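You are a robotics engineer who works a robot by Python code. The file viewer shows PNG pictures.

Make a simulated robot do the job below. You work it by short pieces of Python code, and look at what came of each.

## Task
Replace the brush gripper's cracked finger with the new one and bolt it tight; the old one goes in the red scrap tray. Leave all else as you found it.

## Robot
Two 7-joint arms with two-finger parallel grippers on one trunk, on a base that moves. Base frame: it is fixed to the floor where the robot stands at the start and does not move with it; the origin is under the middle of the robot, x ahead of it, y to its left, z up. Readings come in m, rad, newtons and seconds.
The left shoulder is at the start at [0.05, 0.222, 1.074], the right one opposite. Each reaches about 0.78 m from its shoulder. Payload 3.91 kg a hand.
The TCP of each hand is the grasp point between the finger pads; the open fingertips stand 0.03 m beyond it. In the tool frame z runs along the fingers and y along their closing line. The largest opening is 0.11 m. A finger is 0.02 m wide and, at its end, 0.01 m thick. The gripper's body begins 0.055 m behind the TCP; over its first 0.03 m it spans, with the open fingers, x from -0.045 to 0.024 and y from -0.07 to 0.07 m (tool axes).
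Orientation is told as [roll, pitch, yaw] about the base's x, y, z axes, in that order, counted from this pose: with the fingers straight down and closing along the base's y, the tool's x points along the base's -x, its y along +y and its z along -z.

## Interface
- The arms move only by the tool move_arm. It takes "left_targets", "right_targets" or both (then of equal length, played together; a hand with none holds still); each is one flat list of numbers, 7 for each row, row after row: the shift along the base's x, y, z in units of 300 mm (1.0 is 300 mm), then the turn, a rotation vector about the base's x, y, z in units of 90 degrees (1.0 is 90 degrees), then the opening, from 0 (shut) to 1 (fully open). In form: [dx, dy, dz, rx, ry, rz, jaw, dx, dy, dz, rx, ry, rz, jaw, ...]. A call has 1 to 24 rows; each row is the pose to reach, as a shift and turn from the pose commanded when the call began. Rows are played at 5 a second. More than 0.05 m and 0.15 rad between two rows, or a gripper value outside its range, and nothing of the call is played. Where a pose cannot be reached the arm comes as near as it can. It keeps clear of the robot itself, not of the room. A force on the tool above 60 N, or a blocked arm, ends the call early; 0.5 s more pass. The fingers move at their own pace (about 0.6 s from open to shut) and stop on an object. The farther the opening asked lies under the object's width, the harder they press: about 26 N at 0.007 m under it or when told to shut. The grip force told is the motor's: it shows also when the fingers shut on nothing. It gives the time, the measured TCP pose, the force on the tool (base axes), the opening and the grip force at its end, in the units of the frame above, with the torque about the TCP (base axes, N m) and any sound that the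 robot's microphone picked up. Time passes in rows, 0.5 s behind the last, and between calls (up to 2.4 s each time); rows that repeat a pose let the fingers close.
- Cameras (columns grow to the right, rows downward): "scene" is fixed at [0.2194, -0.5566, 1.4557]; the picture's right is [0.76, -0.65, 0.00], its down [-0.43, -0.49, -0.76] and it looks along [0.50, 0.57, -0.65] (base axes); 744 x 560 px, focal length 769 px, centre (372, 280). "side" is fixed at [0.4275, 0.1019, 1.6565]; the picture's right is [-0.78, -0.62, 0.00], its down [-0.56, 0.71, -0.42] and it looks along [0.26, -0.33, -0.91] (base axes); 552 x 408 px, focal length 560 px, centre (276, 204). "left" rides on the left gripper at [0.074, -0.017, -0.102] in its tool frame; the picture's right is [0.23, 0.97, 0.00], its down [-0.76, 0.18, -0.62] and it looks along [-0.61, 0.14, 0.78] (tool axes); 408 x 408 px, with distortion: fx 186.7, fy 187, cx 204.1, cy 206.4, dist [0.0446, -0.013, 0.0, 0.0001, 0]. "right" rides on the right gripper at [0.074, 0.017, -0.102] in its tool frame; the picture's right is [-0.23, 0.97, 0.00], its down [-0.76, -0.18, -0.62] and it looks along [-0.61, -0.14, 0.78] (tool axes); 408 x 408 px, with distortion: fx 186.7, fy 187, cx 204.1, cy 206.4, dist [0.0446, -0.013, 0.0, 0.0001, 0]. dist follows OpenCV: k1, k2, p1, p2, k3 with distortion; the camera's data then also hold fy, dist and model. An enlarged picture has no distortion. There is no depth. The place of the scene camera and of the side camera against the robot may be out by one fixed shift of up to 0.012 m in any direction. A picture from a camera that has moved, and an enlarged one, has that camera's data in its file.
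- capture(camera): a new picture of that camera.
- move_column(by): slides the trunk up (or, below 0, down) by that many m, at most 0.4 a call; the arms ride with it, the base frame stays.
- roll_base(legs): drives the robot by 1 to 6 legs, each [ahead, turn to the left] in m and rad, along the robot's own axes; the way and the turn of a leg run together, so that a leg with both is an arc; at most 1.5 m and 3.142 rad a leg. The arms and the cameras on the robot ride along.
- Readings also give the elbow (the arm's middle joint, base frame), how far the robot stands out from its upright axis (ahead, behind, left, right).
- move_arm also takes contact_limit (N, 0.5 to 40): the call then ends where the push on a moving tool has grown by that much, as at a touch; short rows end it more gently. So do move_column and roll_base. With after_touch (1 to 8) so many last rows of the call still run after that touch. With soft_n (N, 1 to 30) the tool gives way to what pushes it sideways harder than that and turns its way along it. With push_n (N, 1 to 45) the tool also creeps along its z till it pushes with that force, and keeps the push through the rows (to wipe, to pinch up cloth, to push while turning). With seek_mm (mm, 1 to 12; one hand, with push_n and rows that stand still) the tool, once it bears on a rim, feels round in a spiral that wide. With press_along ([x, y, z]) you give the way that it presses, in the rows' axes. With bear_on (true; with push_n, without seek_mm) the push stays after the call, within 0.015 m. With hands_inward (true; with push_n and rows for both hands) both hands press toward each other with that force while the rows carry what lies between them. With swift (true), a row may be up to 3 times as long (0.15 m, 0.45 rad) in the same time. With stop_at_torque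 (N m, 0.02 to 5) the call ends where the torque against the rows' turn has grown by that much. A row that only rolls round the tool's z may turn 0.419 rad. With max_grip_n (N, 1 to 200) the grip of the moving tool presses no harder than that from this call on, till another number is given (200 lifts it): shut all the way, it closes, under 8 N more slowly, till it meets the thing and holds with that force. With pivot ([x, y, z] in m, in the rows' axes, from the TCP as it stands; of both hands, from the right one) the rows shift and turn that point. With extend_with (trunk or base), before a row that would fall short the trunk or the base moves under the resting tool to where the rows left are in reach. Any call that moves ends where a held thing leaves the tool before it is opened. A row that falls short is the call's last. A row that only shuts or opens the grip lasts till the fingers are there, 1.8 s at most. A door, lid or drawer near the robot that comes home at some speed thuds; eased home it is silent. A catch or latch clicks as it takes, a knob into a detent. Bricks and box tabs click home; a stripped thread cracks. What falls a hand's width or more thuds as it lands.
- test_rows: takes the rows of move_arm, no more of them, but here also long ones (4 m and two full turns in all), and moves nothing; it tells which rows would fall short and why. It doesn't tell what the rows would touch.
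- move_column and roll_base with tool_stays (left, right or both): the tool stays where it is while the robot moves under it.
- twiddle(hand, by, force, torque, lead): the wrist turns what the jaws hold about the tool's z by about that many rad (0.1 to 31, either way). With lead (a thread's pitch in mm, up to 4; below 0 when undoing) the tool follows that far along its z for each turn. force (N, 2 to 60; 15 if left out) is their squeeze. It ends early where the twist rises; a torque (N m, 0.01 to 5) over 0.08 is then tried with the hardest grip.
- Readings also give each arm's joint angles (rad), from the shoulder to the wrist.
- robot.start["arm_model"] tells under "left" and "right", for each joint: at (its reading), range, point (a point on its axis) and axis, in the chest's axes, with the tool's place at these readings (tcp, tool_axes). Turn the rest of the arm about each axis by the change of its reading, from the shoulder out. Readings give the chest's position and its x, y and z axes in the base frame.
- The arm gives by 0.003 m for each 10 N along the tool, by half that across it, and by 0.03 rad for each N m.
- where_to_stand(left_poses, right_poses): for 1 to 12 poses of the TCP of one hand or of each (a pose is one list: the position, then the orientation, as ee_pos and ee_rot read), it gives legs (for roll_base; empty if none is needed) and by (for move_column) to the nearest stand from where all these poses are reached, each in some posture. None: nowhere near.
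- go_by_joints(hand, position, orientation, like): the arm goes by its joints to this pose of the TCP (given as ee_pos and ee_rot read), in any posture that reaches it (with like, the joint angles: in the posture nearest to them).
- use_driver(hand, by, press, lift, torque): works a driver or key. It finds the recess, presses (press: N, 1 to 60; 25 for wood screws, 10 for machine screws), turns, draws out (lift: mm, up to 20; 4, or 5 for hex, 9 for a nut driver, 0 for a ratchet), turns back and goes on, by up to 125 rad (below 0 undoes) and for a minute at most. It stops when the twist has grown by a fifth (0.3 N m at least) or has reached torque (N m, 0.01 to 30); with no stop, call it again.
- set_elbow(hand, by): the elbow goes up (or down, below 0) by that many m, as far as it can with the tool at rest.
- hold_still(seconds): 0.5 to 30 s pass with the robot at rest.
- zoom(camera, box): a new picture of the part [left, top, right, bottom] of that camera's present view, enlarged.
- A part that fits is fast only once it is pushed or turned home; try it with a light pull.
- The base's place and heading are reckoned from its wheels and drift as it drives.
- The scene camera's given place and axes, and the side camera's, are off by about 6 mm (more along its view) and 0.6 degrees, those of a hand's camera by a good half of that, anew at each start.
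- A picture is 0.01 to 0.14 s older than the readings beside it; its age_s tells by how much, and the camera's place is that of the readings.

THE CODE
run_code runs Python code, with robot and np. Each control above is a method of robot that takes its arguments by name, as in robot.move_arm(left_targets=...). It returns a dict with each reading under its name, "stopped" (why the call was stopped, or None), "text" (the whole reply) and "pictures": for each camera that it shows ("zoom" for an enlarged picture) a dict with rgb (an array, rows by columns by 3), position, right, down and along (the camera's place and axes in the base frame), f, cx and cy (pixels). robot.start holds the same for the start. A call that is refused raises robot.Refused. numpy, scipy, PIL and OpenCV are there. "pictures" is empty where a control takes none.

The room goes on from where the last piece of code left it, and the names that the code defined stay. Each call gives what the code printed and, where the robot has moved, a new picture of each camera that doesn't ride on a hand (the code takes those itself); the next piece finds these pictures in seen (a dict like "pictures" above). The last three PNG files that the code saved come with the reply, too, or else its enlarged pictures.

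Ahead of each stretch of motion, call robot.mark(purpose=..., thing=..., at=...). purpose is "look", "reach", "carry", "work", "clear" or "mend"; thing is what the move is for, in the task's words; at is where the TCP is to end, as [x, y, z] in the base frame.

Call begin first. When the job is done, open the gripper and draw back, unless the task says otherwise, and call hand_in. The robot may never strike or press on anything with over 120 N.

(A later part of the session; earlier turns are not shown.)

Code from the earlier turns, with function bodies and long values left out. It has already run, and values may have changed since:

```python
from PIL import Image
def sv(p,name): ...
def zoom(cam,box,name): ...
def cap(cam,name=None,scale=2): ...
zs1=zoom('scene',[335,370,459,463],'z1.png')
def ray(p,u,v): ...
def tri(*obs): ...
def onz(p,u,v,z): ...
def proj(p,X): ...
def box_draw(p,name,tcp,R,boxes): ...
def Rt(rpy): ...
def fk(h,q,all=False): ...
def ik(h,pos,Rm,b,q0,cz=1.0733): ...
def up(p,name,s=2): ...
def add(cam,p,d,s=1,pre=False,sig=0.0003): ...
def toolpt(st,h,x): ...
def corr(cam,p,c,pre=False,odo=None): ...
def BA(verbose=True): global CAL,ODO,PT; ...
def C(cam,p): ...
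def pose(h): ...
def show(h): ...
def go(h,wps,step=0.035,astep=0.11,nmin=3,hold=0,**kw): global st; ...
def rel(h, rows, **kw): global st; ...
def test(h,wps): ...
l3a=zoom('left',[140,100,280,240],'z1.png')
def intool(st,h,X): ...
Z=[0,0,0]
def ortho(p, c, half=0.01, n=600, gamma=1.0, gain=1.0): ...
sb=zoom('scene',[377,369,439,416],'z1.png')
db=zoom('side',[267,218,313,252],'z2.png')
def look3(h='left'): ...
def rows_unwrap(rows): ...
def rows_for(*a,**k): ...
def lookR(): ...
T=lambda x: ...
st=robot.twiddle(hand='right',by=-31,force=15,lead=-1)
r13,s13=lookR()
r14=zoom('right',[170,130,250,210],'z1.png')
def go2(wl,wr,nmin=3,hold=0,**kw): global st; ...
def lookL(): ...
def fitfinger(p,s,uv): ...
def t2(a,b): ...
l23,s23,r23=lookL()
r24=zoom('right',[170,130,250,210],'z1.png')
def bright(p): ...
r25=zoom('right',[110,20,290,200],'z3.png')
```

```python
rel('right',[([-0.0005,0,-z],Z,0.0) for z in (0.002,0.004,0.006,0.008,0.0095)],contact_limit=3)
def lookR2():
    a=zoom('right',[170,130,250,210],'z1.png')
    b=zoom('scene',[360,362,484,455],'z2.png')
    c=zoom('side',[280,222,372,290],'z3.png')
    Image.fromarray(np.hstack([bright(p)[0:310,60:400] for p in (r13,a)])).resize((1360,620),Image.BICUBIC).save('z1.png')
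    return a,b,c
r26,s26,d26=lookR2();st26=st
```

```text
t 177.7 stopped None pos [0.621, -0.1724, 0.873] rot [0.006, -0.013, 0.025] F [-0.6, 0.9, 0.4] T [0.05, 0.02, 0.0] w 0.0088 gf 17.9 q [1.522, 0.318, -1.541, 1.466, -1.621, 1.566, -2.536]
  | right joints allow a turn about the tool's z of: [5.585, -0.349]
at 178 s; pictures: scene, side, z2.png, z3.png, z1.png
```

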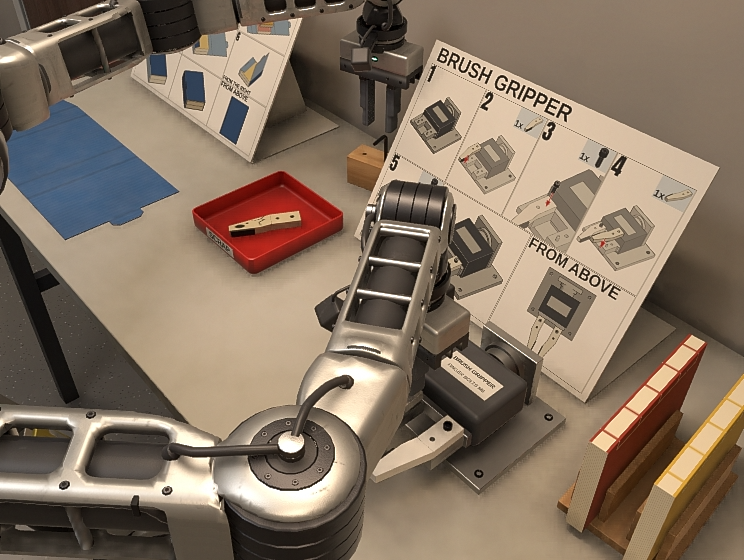

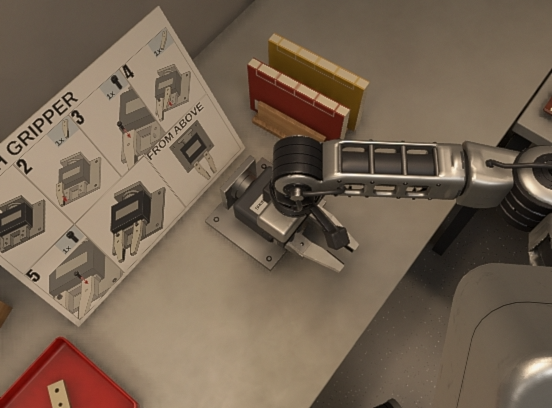

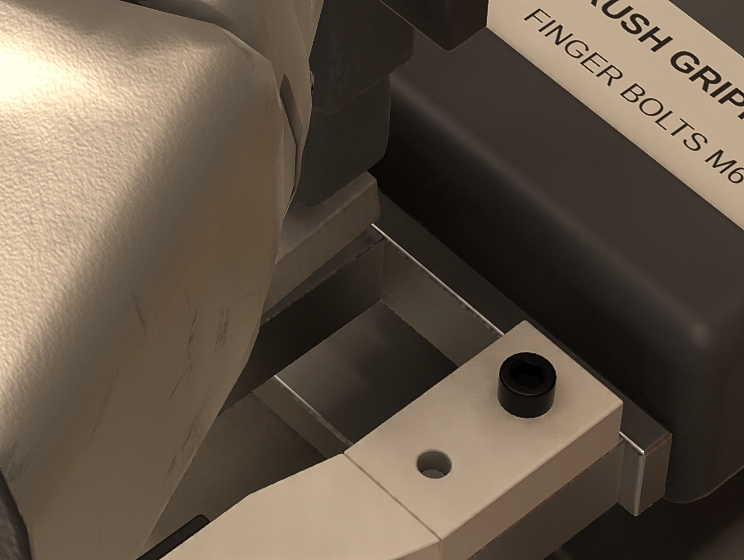

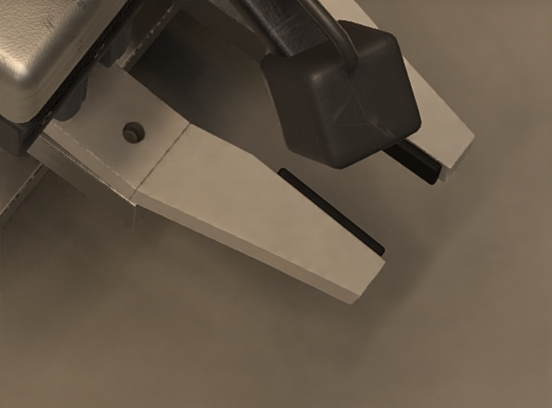

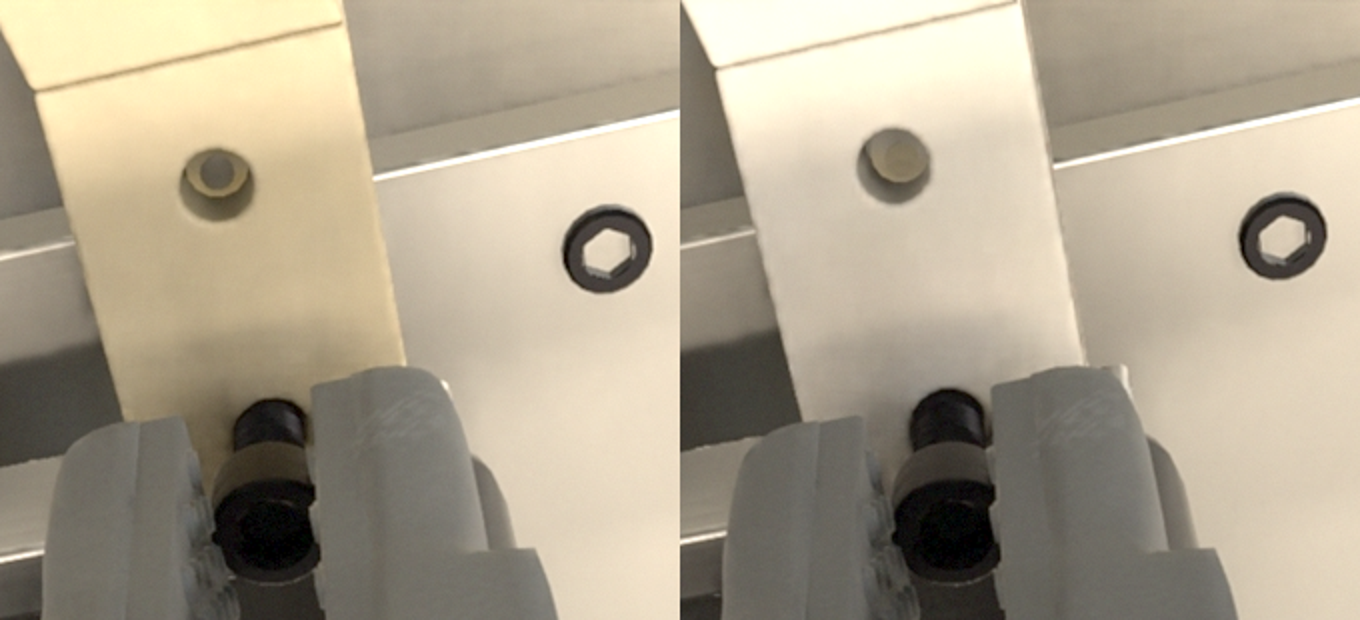

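```python
rel('right',[([0.0004,0.0003,-z],Z,0.0) for z in (0.002,0.004,0.006,0.008,0.010,0.0115,0.013)],contact_limit=4)
r27,s27,d27=lookR2();st27=st
```

```text
t 179.7 stopped stopped in row 7 (right hand): the force on the tool changed by as much as was asked; the commanded pose now lies on the row's line, as far along as the tool got pos [0.6224, -0.172, 0.863] rot [0.006, -0.013, 0.025] F [-0.1, -1.0, 0.6] T [-0.03, 0.0, 0.01] w 0.0088 gf 17.3 q [1.506, 0.314, -1.55, 1.461, -1.635, 1.55, -2.538]
  | right joints allow a turn about the tool's z of: [5.585, -0.349]
  | stopped in row 7 (right hand): the force on the tool changed by as much as was asked; the commanded pose now lies on the row's line, as far along as the tool got
at 180 s; pictures: scene, side, z2.png, z3.png, z1.png
```

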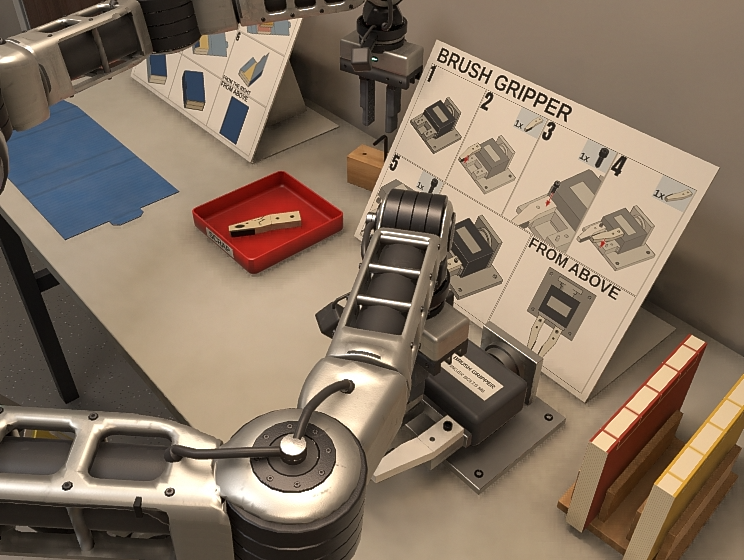

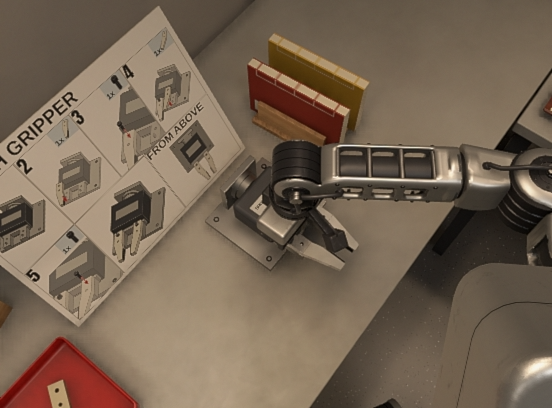

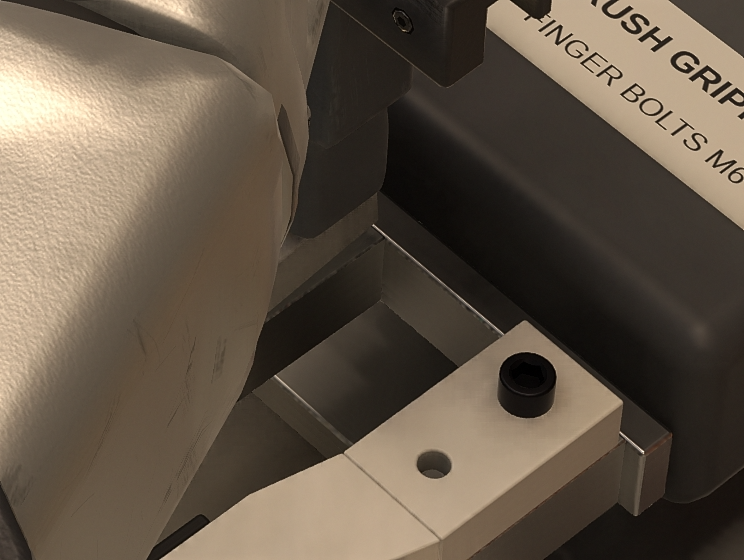

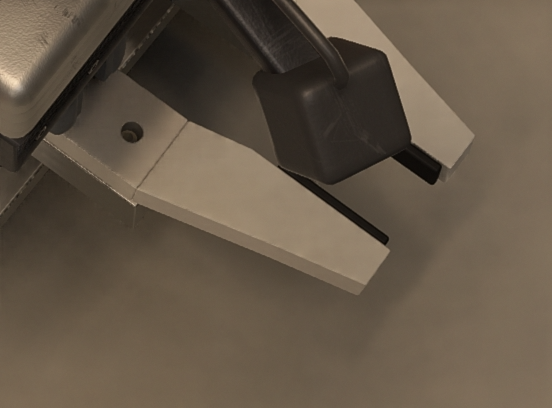

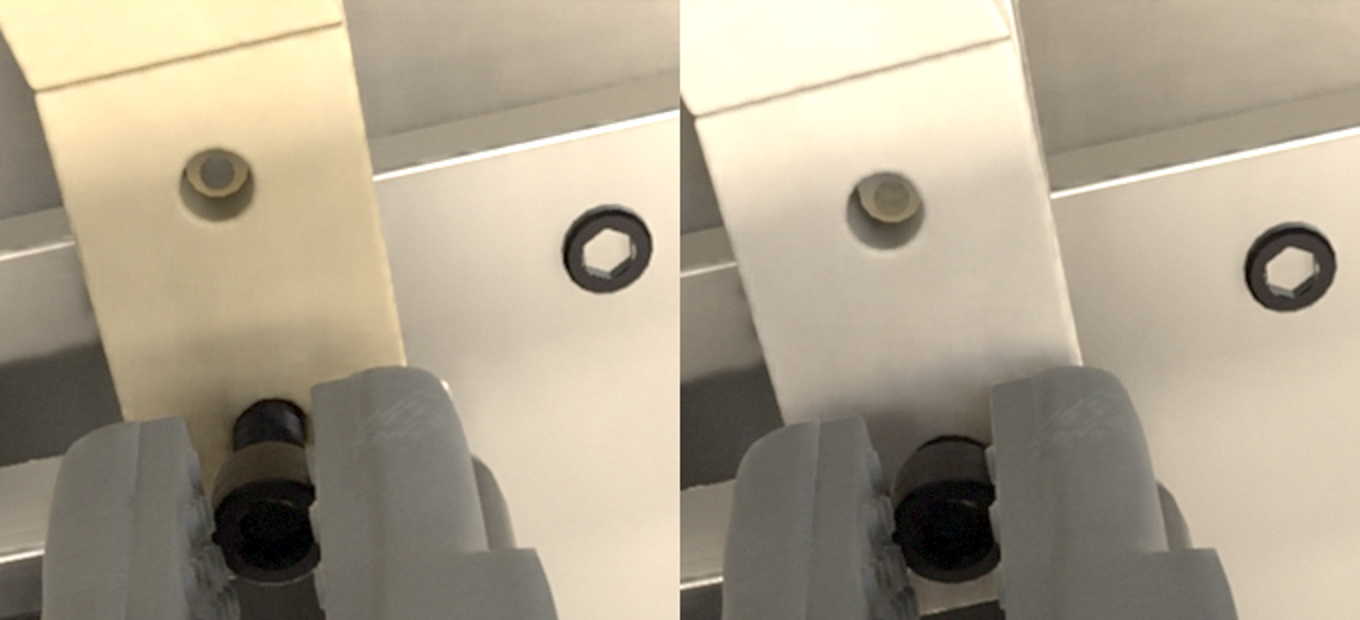

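```python
robot.mark(purpose='work',thing='finger bolt',at=[0.6224,-0.172,0.859])
st=robot.twiddle(hand='right',by=31,force=15,lead=1);show('right')
r28,s28,d28=lookR2();st28=st
```

```text
t 239.0 stopped None pos [0.6205, -0.1697, 0.8575] rot [-0.006, 0.022, -2.734] F [-0.3, -0.9, 0.2] T [0.02, 0.01, 0.0] w 0.0156 gf 0.1 q [1.442, 0.316, -1.478, 1.463, -1.696, 1.587, 0.215]
  | fingers rolled: 30.997
  | strokes: 11
at 239 s; pictures: scene, side, z2.png, z3.png, z1.png
```

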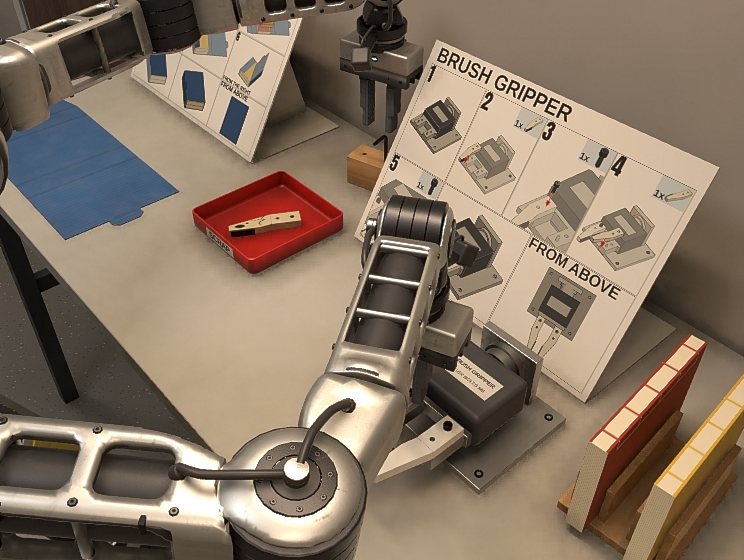

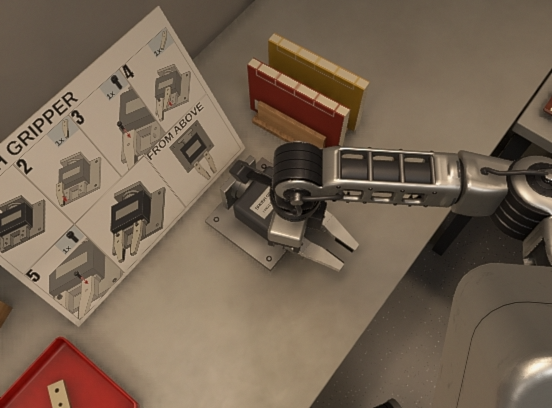

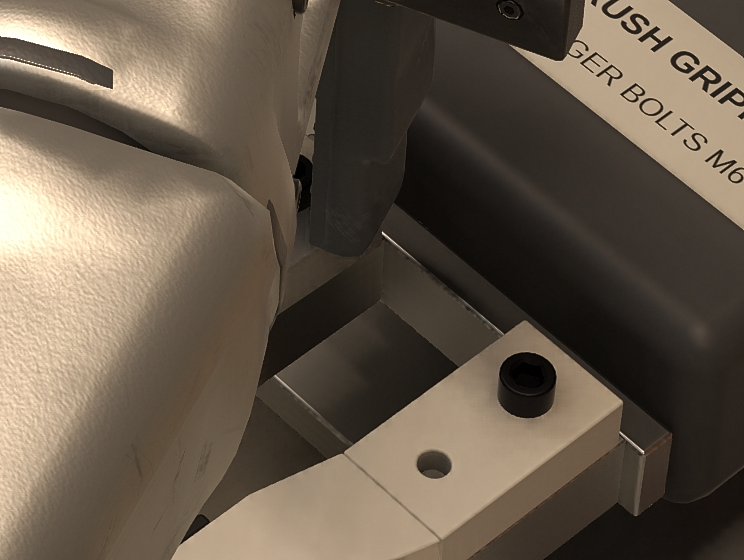

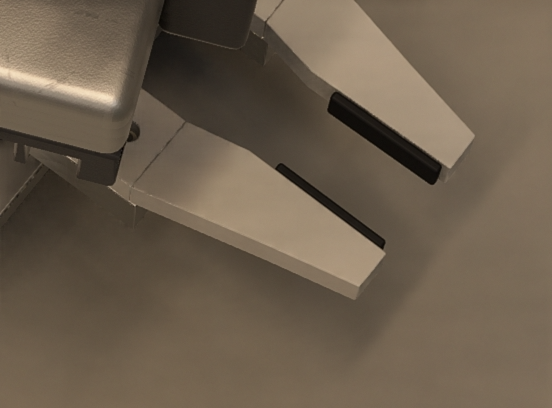

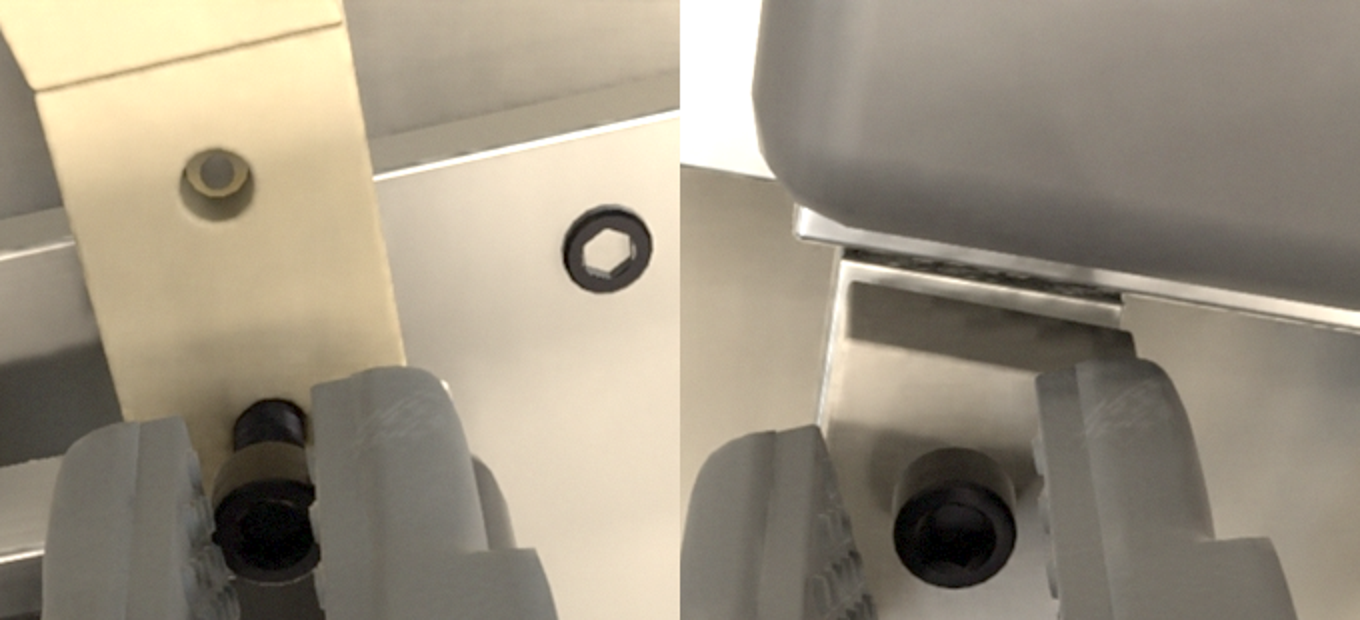

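```python
robot.mark(purpose='reach',thing='hex key',at=[0.931,0.2125,0.856])
go2([([0.928,0.2122,0.893],[0.003,-0.002,0.295],0.27),([0.931,0.2125,0.878],[0.003,-0.002,0.295],0.27),([0.931,0.2125,0.856],[0.003,-0.002,0.295],0.27)],
    [([0.620,-0.170,0.885],[0,0,-2.70],0.17),([0.56,-0.20,0.96],[0,0,-1.9],0.2),([0.39,-0.28,1.0],[0,0,-0.45],0.2)])
l29=zoom('left',[140,100,280,240],'z1.png');st29=st
Image.fromarray(np.hstack([l3a['rgb'],l29['rgb']])).resize((1428,714),Image.BICUBIC).save('z1.png')
sb2=zoom('scene',[377,369,439,416],'z2.png');db2=zoom('side',[267,218,313,252],'z3.png')
ims=[ortho(C(c,p),PT['bolt'],0.008,400,0.6,2.5) for c,p in (('scene',sb),('side',db),('scene',sb2),('side',db2))]
Image.fromarray(np.vstack([np.hstack(ims[:2]),np.hstack(ims[2:])])).save('z3.png')
```

```text
t 244.3 stopped None pos [0.9308, 0.212, 0.8553] rot [0.005, -0.003, 0.296] F [0.3, -1.0, 0.5] T [0.02, -0.01, 0.03] w 0.0292 gf 0.0 q [1.445, 0.813, -1.405, 0.817, -1.688, 1.566, -2.33]
  | left joints allow a turn about the tool's z of: [0.524, -5.236]
  | right joints allow a turn about the tool's z of: [5.061, -0.873]
t 244.3 stopped None pos [0.3905, -0.2817, 0.9996] rot [0.002, 0.001, -0.447] F [-0.5, 0.8, 0.5] T [0.0, 0.0, 0.0] w 0.0214 gf 0.0 q [1.703, 1.136, -1.274, 2.185, -1.272, 1.874, -2.11]
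  | left joints allow a turn about the tool's z of: [0.524, -5.236]
  | right joints allow a turn about the tool's z of: [5.061, -0.873]
at 244 s; pictures: scene, side, z1.png, z2.png, z3.png
```

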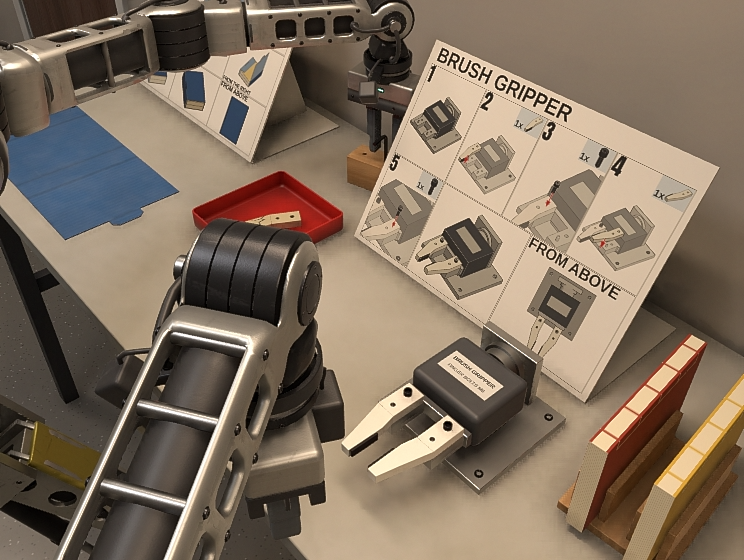

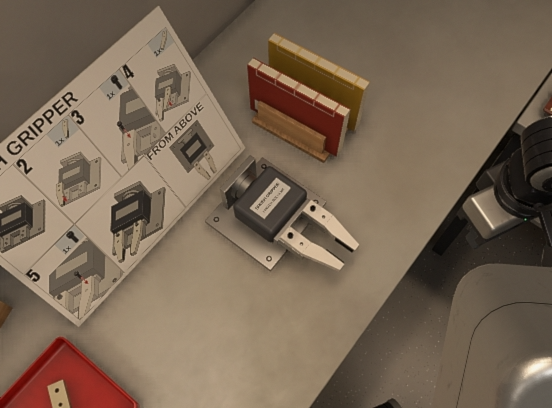

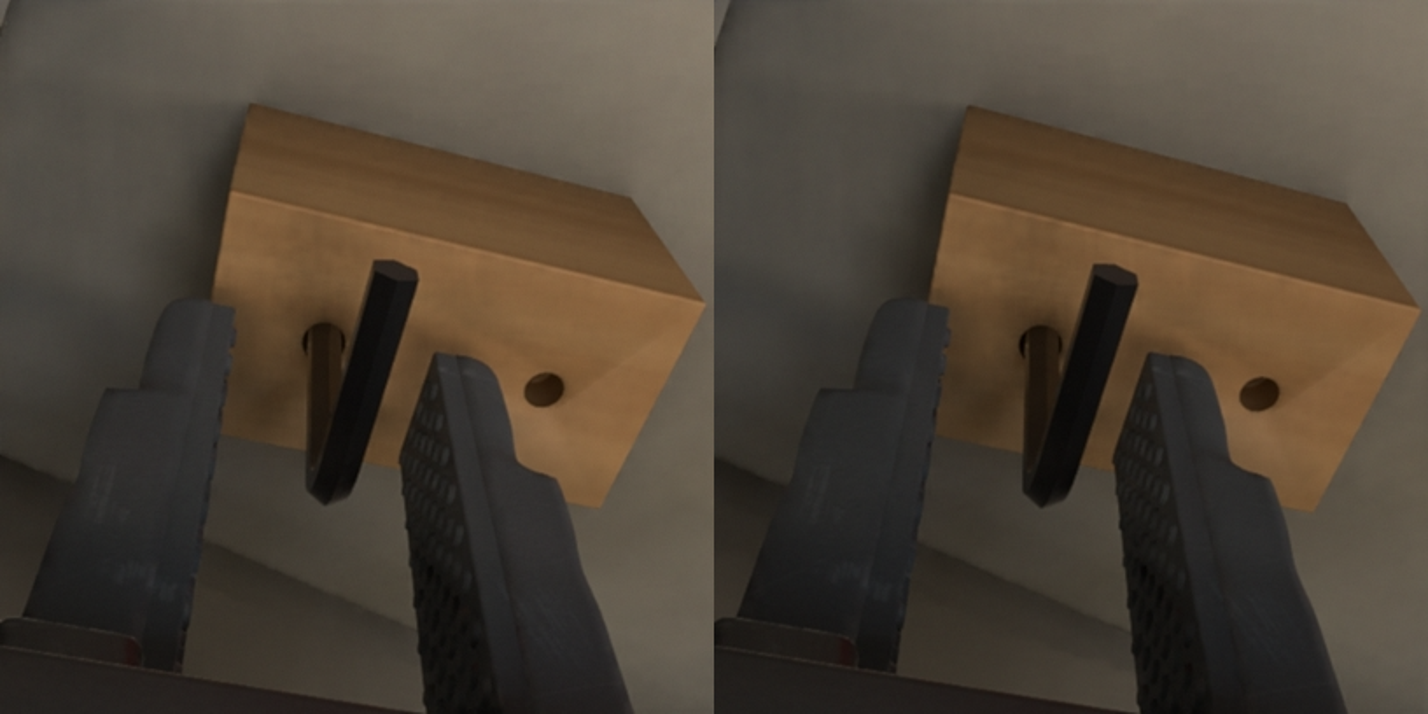

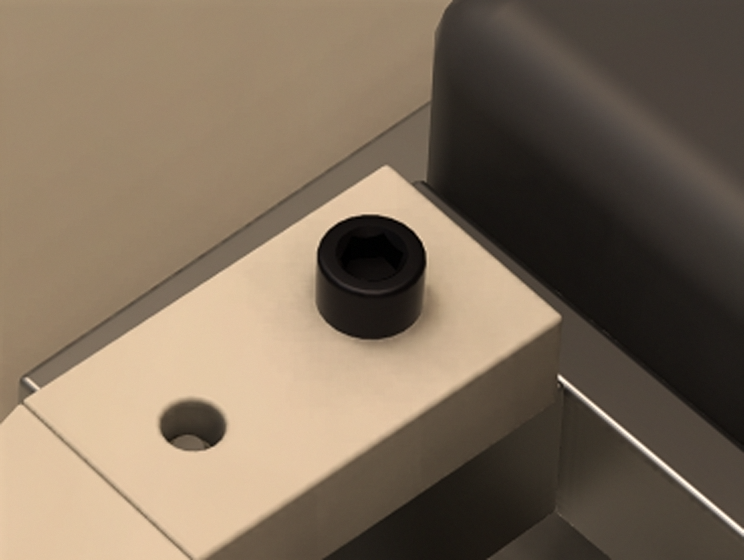

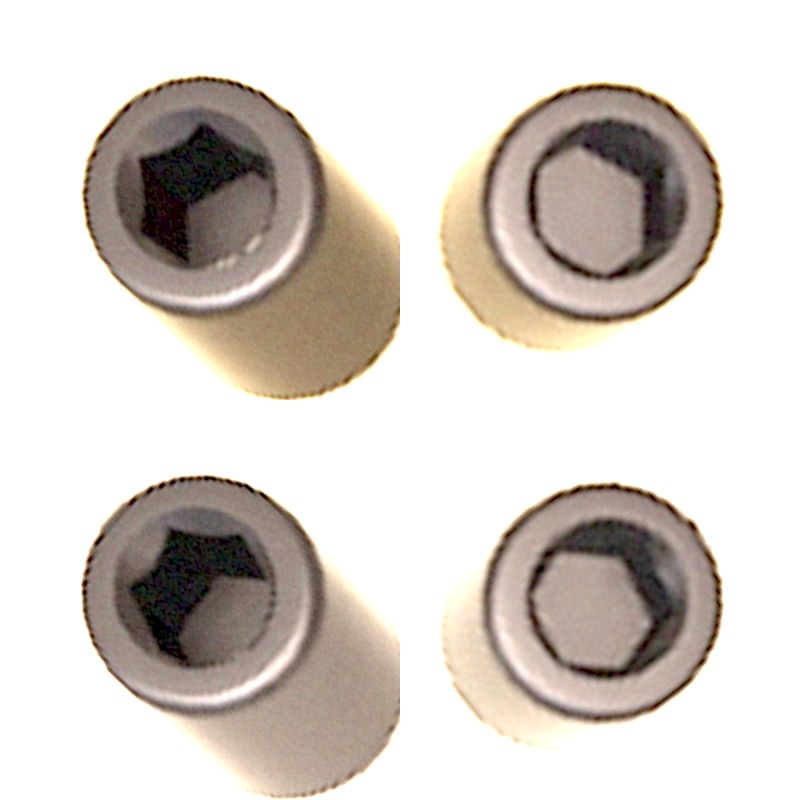

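```python
rel('left',[(Z,Z,0.0)])
st_keygrasp2=st
assert 0.003<st['left_grip_width']<0.007
robot.mark(purpose='carry',thing='hex key',at=[0.622,-0.1707,0.928])
rel('left',[([0,0,z],Z,0.0) for z in (0.004,0.012,0.023,0.035,0.047,0.056)])
go('left',[([0.82,0.205,0.935],[0,0,0.30],0),([0.70,0.07,0.96],[0,0,0.36],0),([0.623,-0.155,0.952],[0,0,0.44],0),([0.6222,-0.1712,0.9285],[0,0,0.44],0)])
l30,s30,r30=look3();st30=st
```

```text
t 244.8 stopped None pos [0.9316, 0.2119, 0.8539] rot [0.003, -0.005, 0.295] F [-0.2, -0.4, 0.4] T [-0.01, 0.02, 0.02] w 0.0044 gf 25.9 q [1.447, 0.812, -1.407, 0.813, -1.688, 1.566, -2.334]
  | left joints allow a turn about the tool's z of: [0.524, -5.236]
t 246.4 stopped None pos [0.93, 0.2127, 0.9127] rot [0.004, -0.004, 0.297] F [1.5, 0.7, -0.6] T [-0.01, 0.0, -0.01] w 0.0044 gf 26.5 q [1.553, 0.817, -1.396, 0.82, -1.695, 1.681, -2.334]
  | left joints allow a turn about the tool's z of: [0.524, -5.236]
t 250.5 stopped None pos [0.622, -0.1716, 0.9279] rot [-0.001, 0.002, 0.439] F [0.4, -0.2, -0.2] T [0.01, -0.01, -0.03] w 0.0044 gf 25.7 q [1.587, 0.049, -1.438, 1.22, -1.599, 1.702, -1.012]
  | left joints allow a turn about the tool's z of: [1.92, -4.014]
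at 250 s; pictures: scene, side, z1.png, z2.png, z3.png
```

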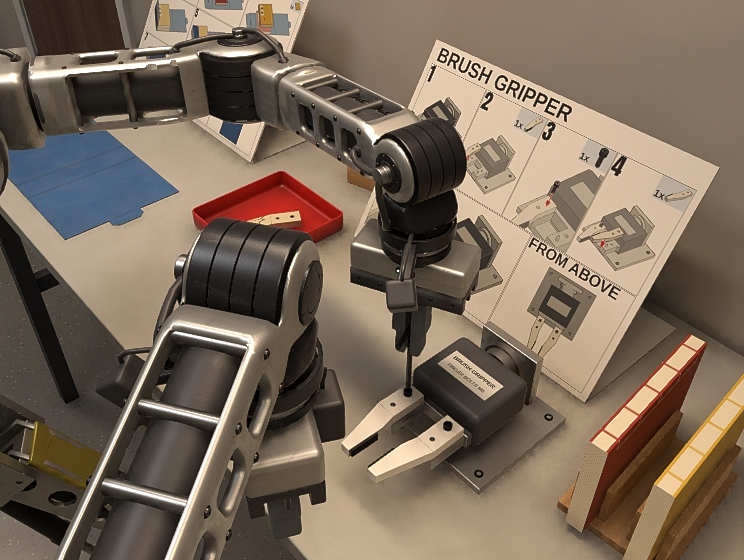

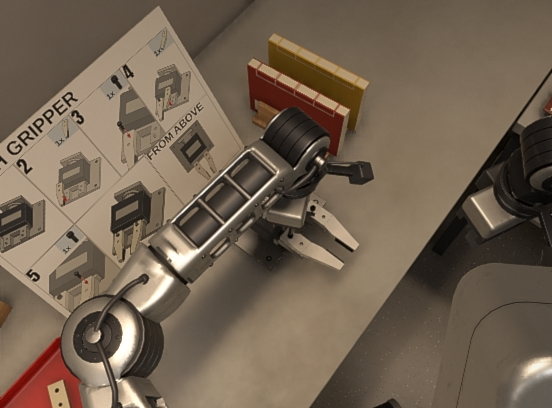

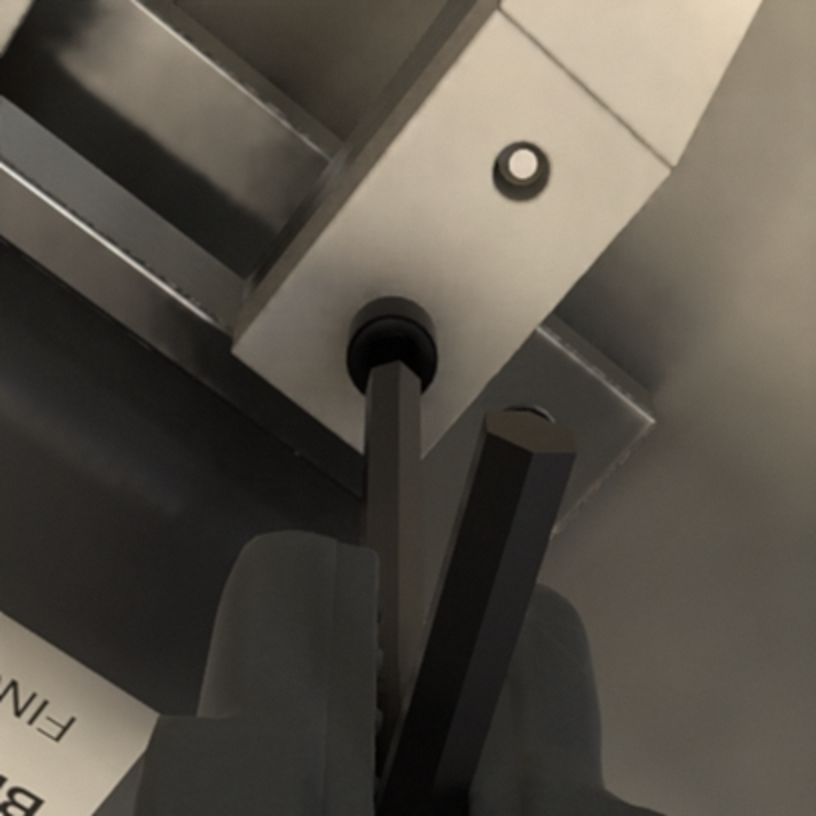

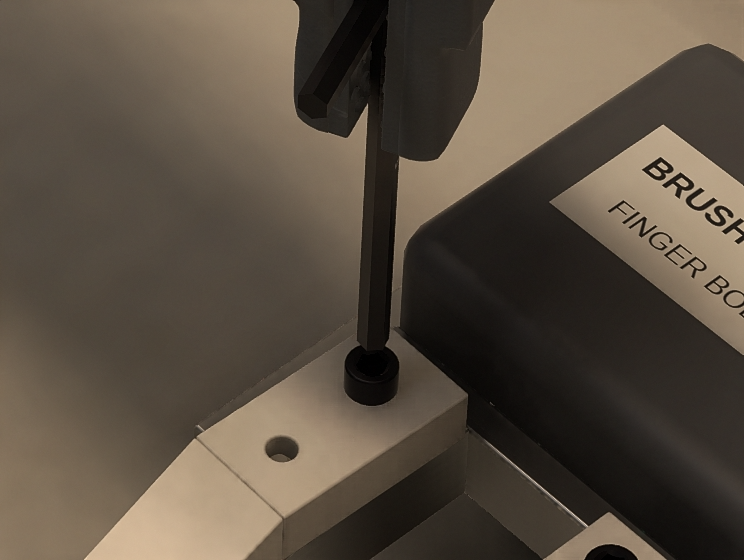

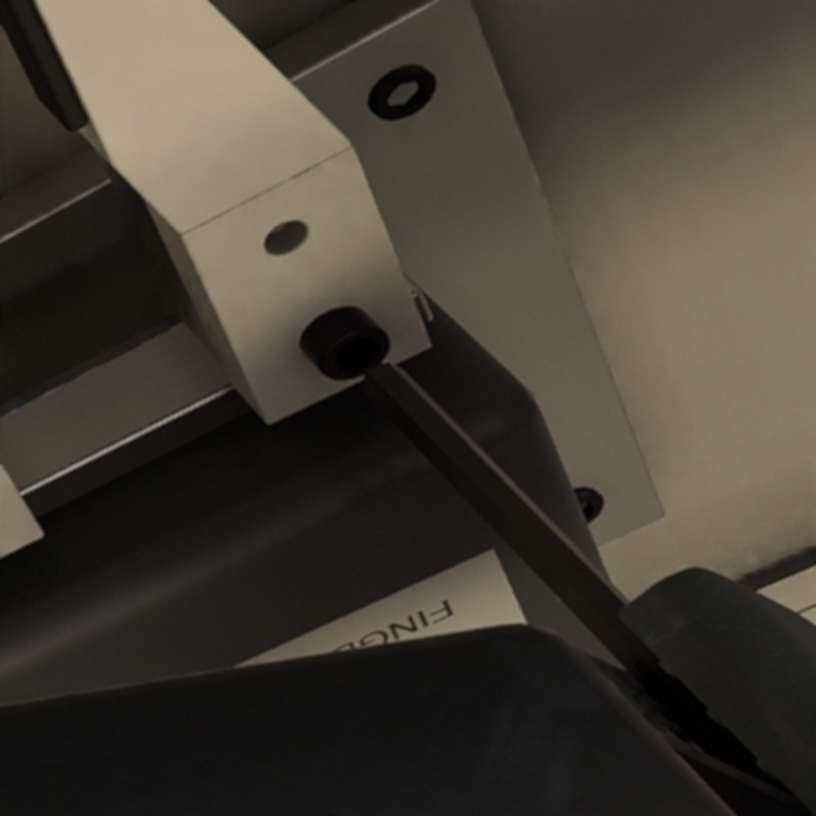

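```python
cl,cs,cr=C('left',l30),C('scene',s30),C('right',r30)
tip=tri((cl,394/2,379/2),(cs,373,342),(cr,377/2,376/2))[0];b=tri((cl,392/2,359/2),(cs,371.5,362),(cr,354/2,353/2))[0];print(b-tip)
d=np.r_[np.clip((b-tip)[:2],-0.001,0.001),0]
robot.mark(purpose='work',thing='finger bolt',at=[0.622,-0.1716,0.919])
rel('left',[(d+[0,0,-z],Z,0.0) for z in (0.002,0.004,0.006,0.008,0.010,0.0115)],contact_limit=8)
l31,s31,r31=look3();st31=st
```

```text
[ 0.0001  0.     -0.0058]
t 252.0 stopped None pos [0.6207, -0.1694, 0.9187] rot [-0.001, 0.007, 0.439] F [-1.1, -1.2, 5.6] T [-0.12, 0.11, 0.01] w 0.0044 gf 26.2 q [1.569, 0.054, -1.445, 1.227, -1.609, 1.682, -1.012]
  | left joints allow a turn about the tool's z of: [1.92, -4.014]
at 252 s; pictures: scene, side, z1.png, z2.png, z3.png
```

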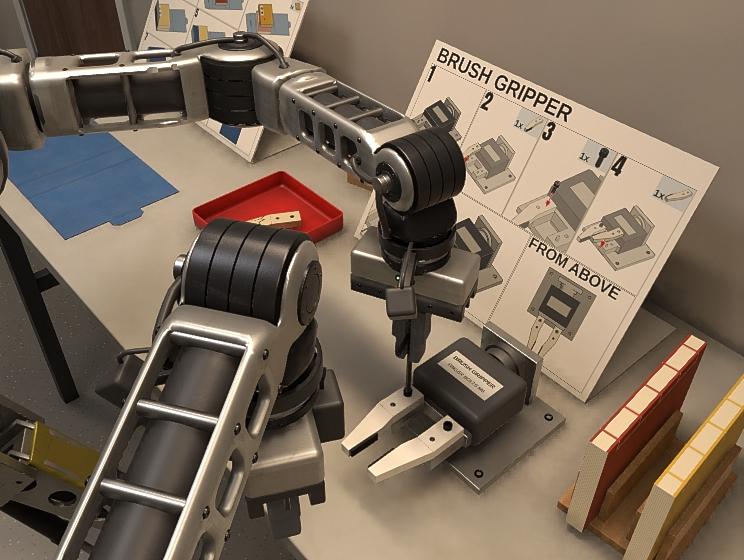

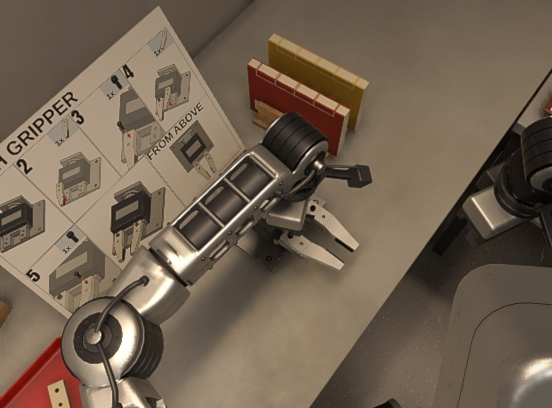

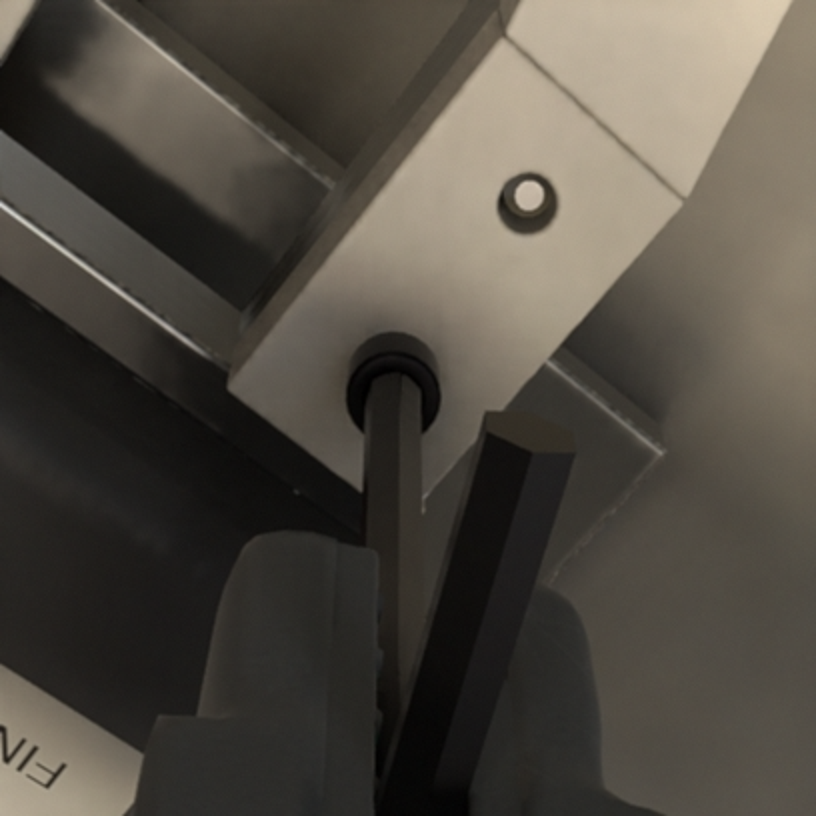

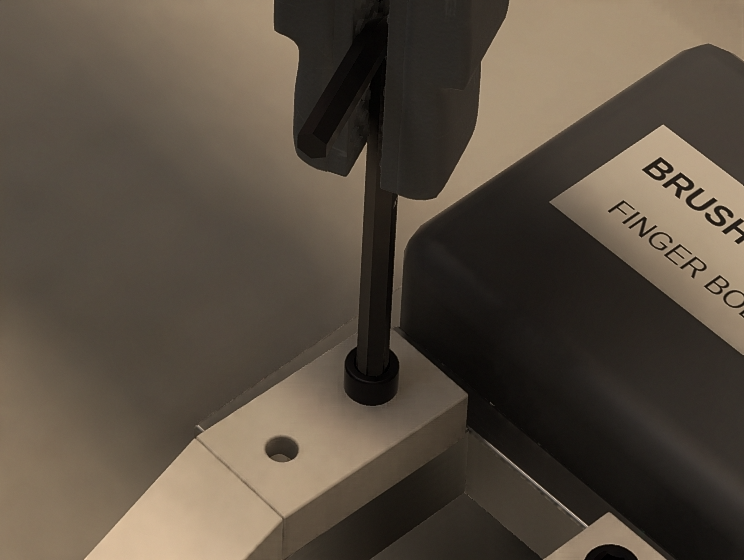

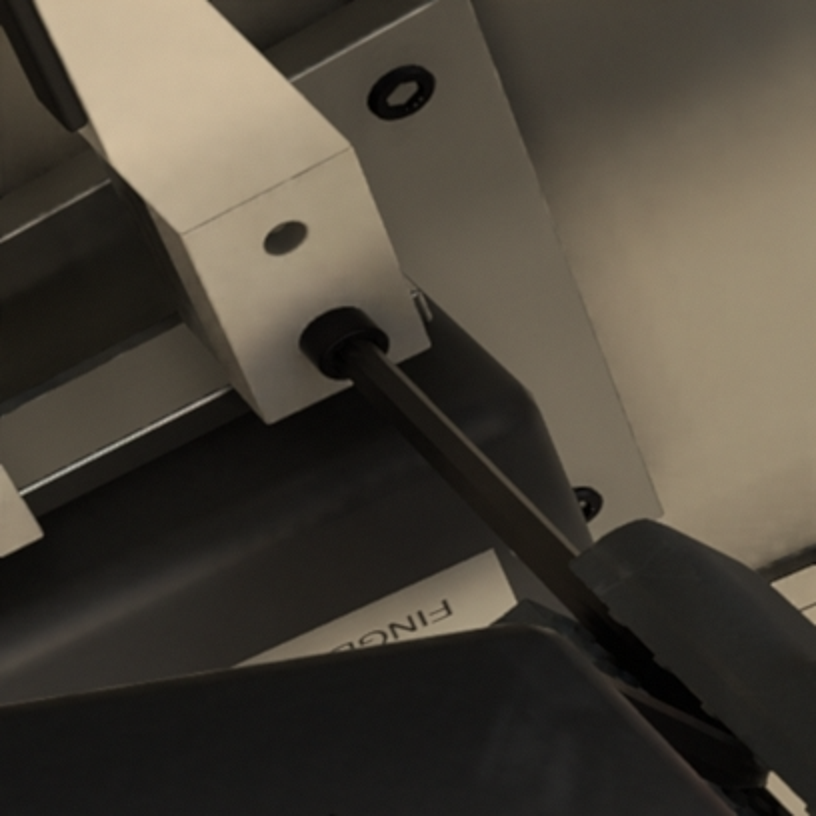

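```python
rel('left',[([0,0,-0.001],[0,0,-a],0.0) for a in np.linspace(0.05,1.2,24)],stop_at_torque=0.5)
l32,s32,r32=look3();st32=st
```

```text
t 258.5 stopped None pos [0.6235, -0.1717, 0.9188] rot [0.01, 0.002, -0.749] F [0.3, 0.5, 7.0] T [0.16, -0.09, 0.31] w 0.005 gf 26.1 q [1.585, 0.045, -1.468, 1.216, -1.597, 1.681, -2.204]
  | left joints allow a turn about the tool's z of: [0.698, -5.236]
at 258 s; pictures: scene, side, z1.png, z2.png, z3.png
```

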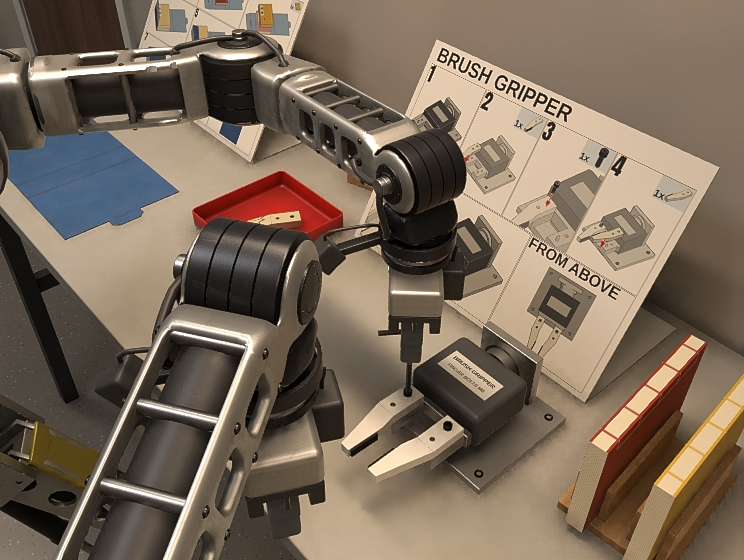

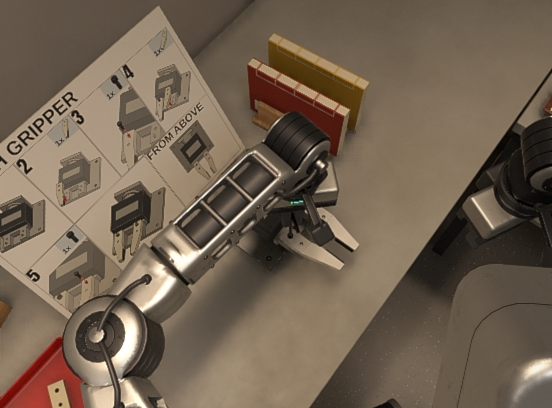

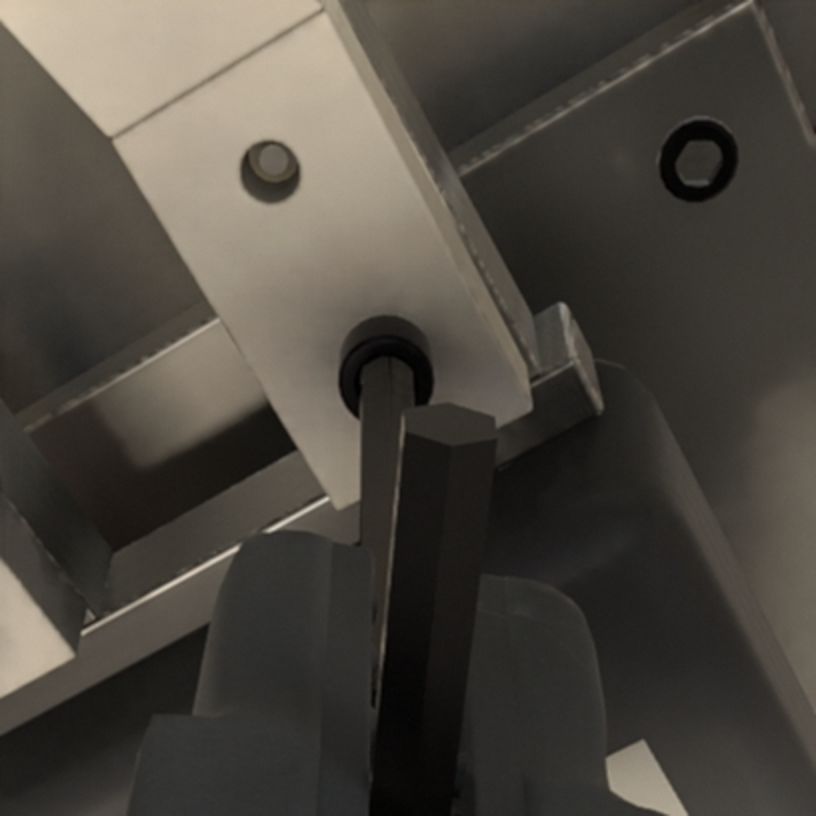

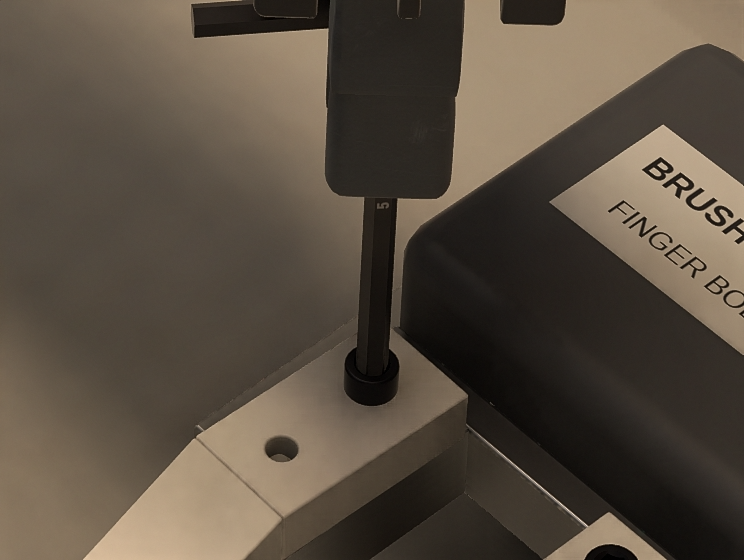

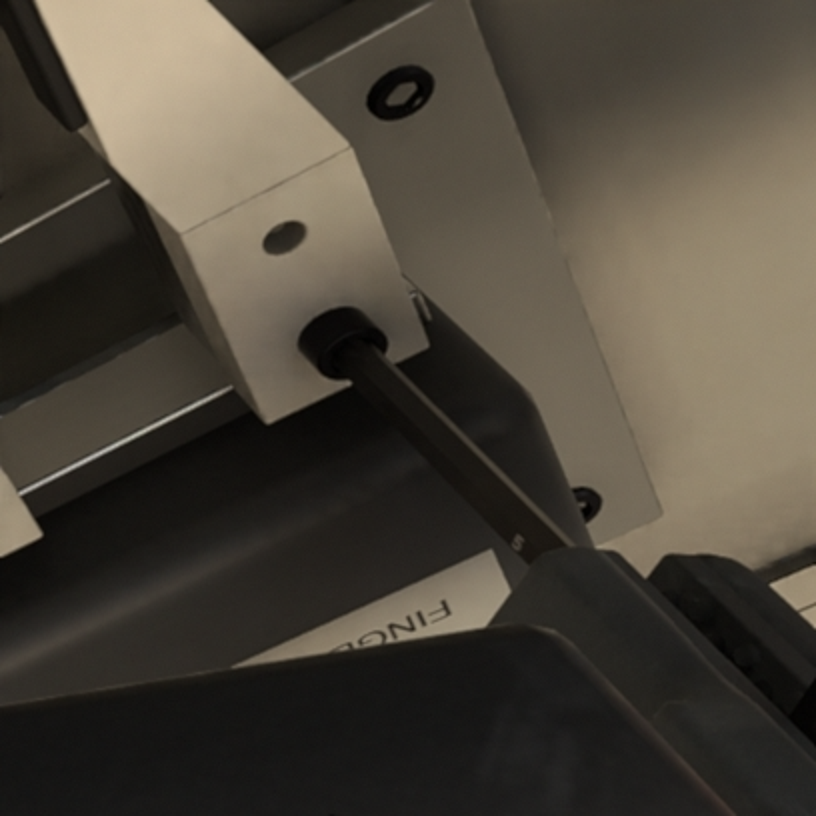

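```python
def keyang(p,s,uv,z=-0.001):
    c=C('left',p);o,d=ray(c,uv[0]/2,uv[1]/2);R=Rt(s['left_ee_rot']);o=R.T@(o-s['left_ee_pos']);d=R.T@d
    X=o+d*(z-o[2])/d[2];return X,s['left_ee_rot'][2]-np.arctan2(X[1],X[0])
print(keyang(l31,st31,(530,432)),keyang(l32,st32,(450,424)))
rel('left',[(Z,[0,0,-a],0.0) for a in np.linspace(0.04,0.28,7)],stop_at_torque=0.4)
l33,s33,r33=look3();st33=st
```

```text
(array([ 0.0314, -0.0028, -0.001 ]), np.float64(0.5268321704094098)) (array([ 0.0326, -0.0049, -0.001 ]), np.float64(-0.6009555011918024))
t 260.1 stopped None pos [0.6236, -0.1722, 0.9188] rot [0.004, 0.002, -1.028] F [-0.2, -1.6, 5.7] T [0.22, -0.08, 0.31] w 0.0072 gf 26.3 q [1.585, 0.047, -1.47, 1.215, -1.593, 1.677, -2.484]
  | left joints allow a turn about the tool's z of: [0.349, -5.411]
at 260 s; pictures: scene, side, z1.png, z2.png, z3.png
```

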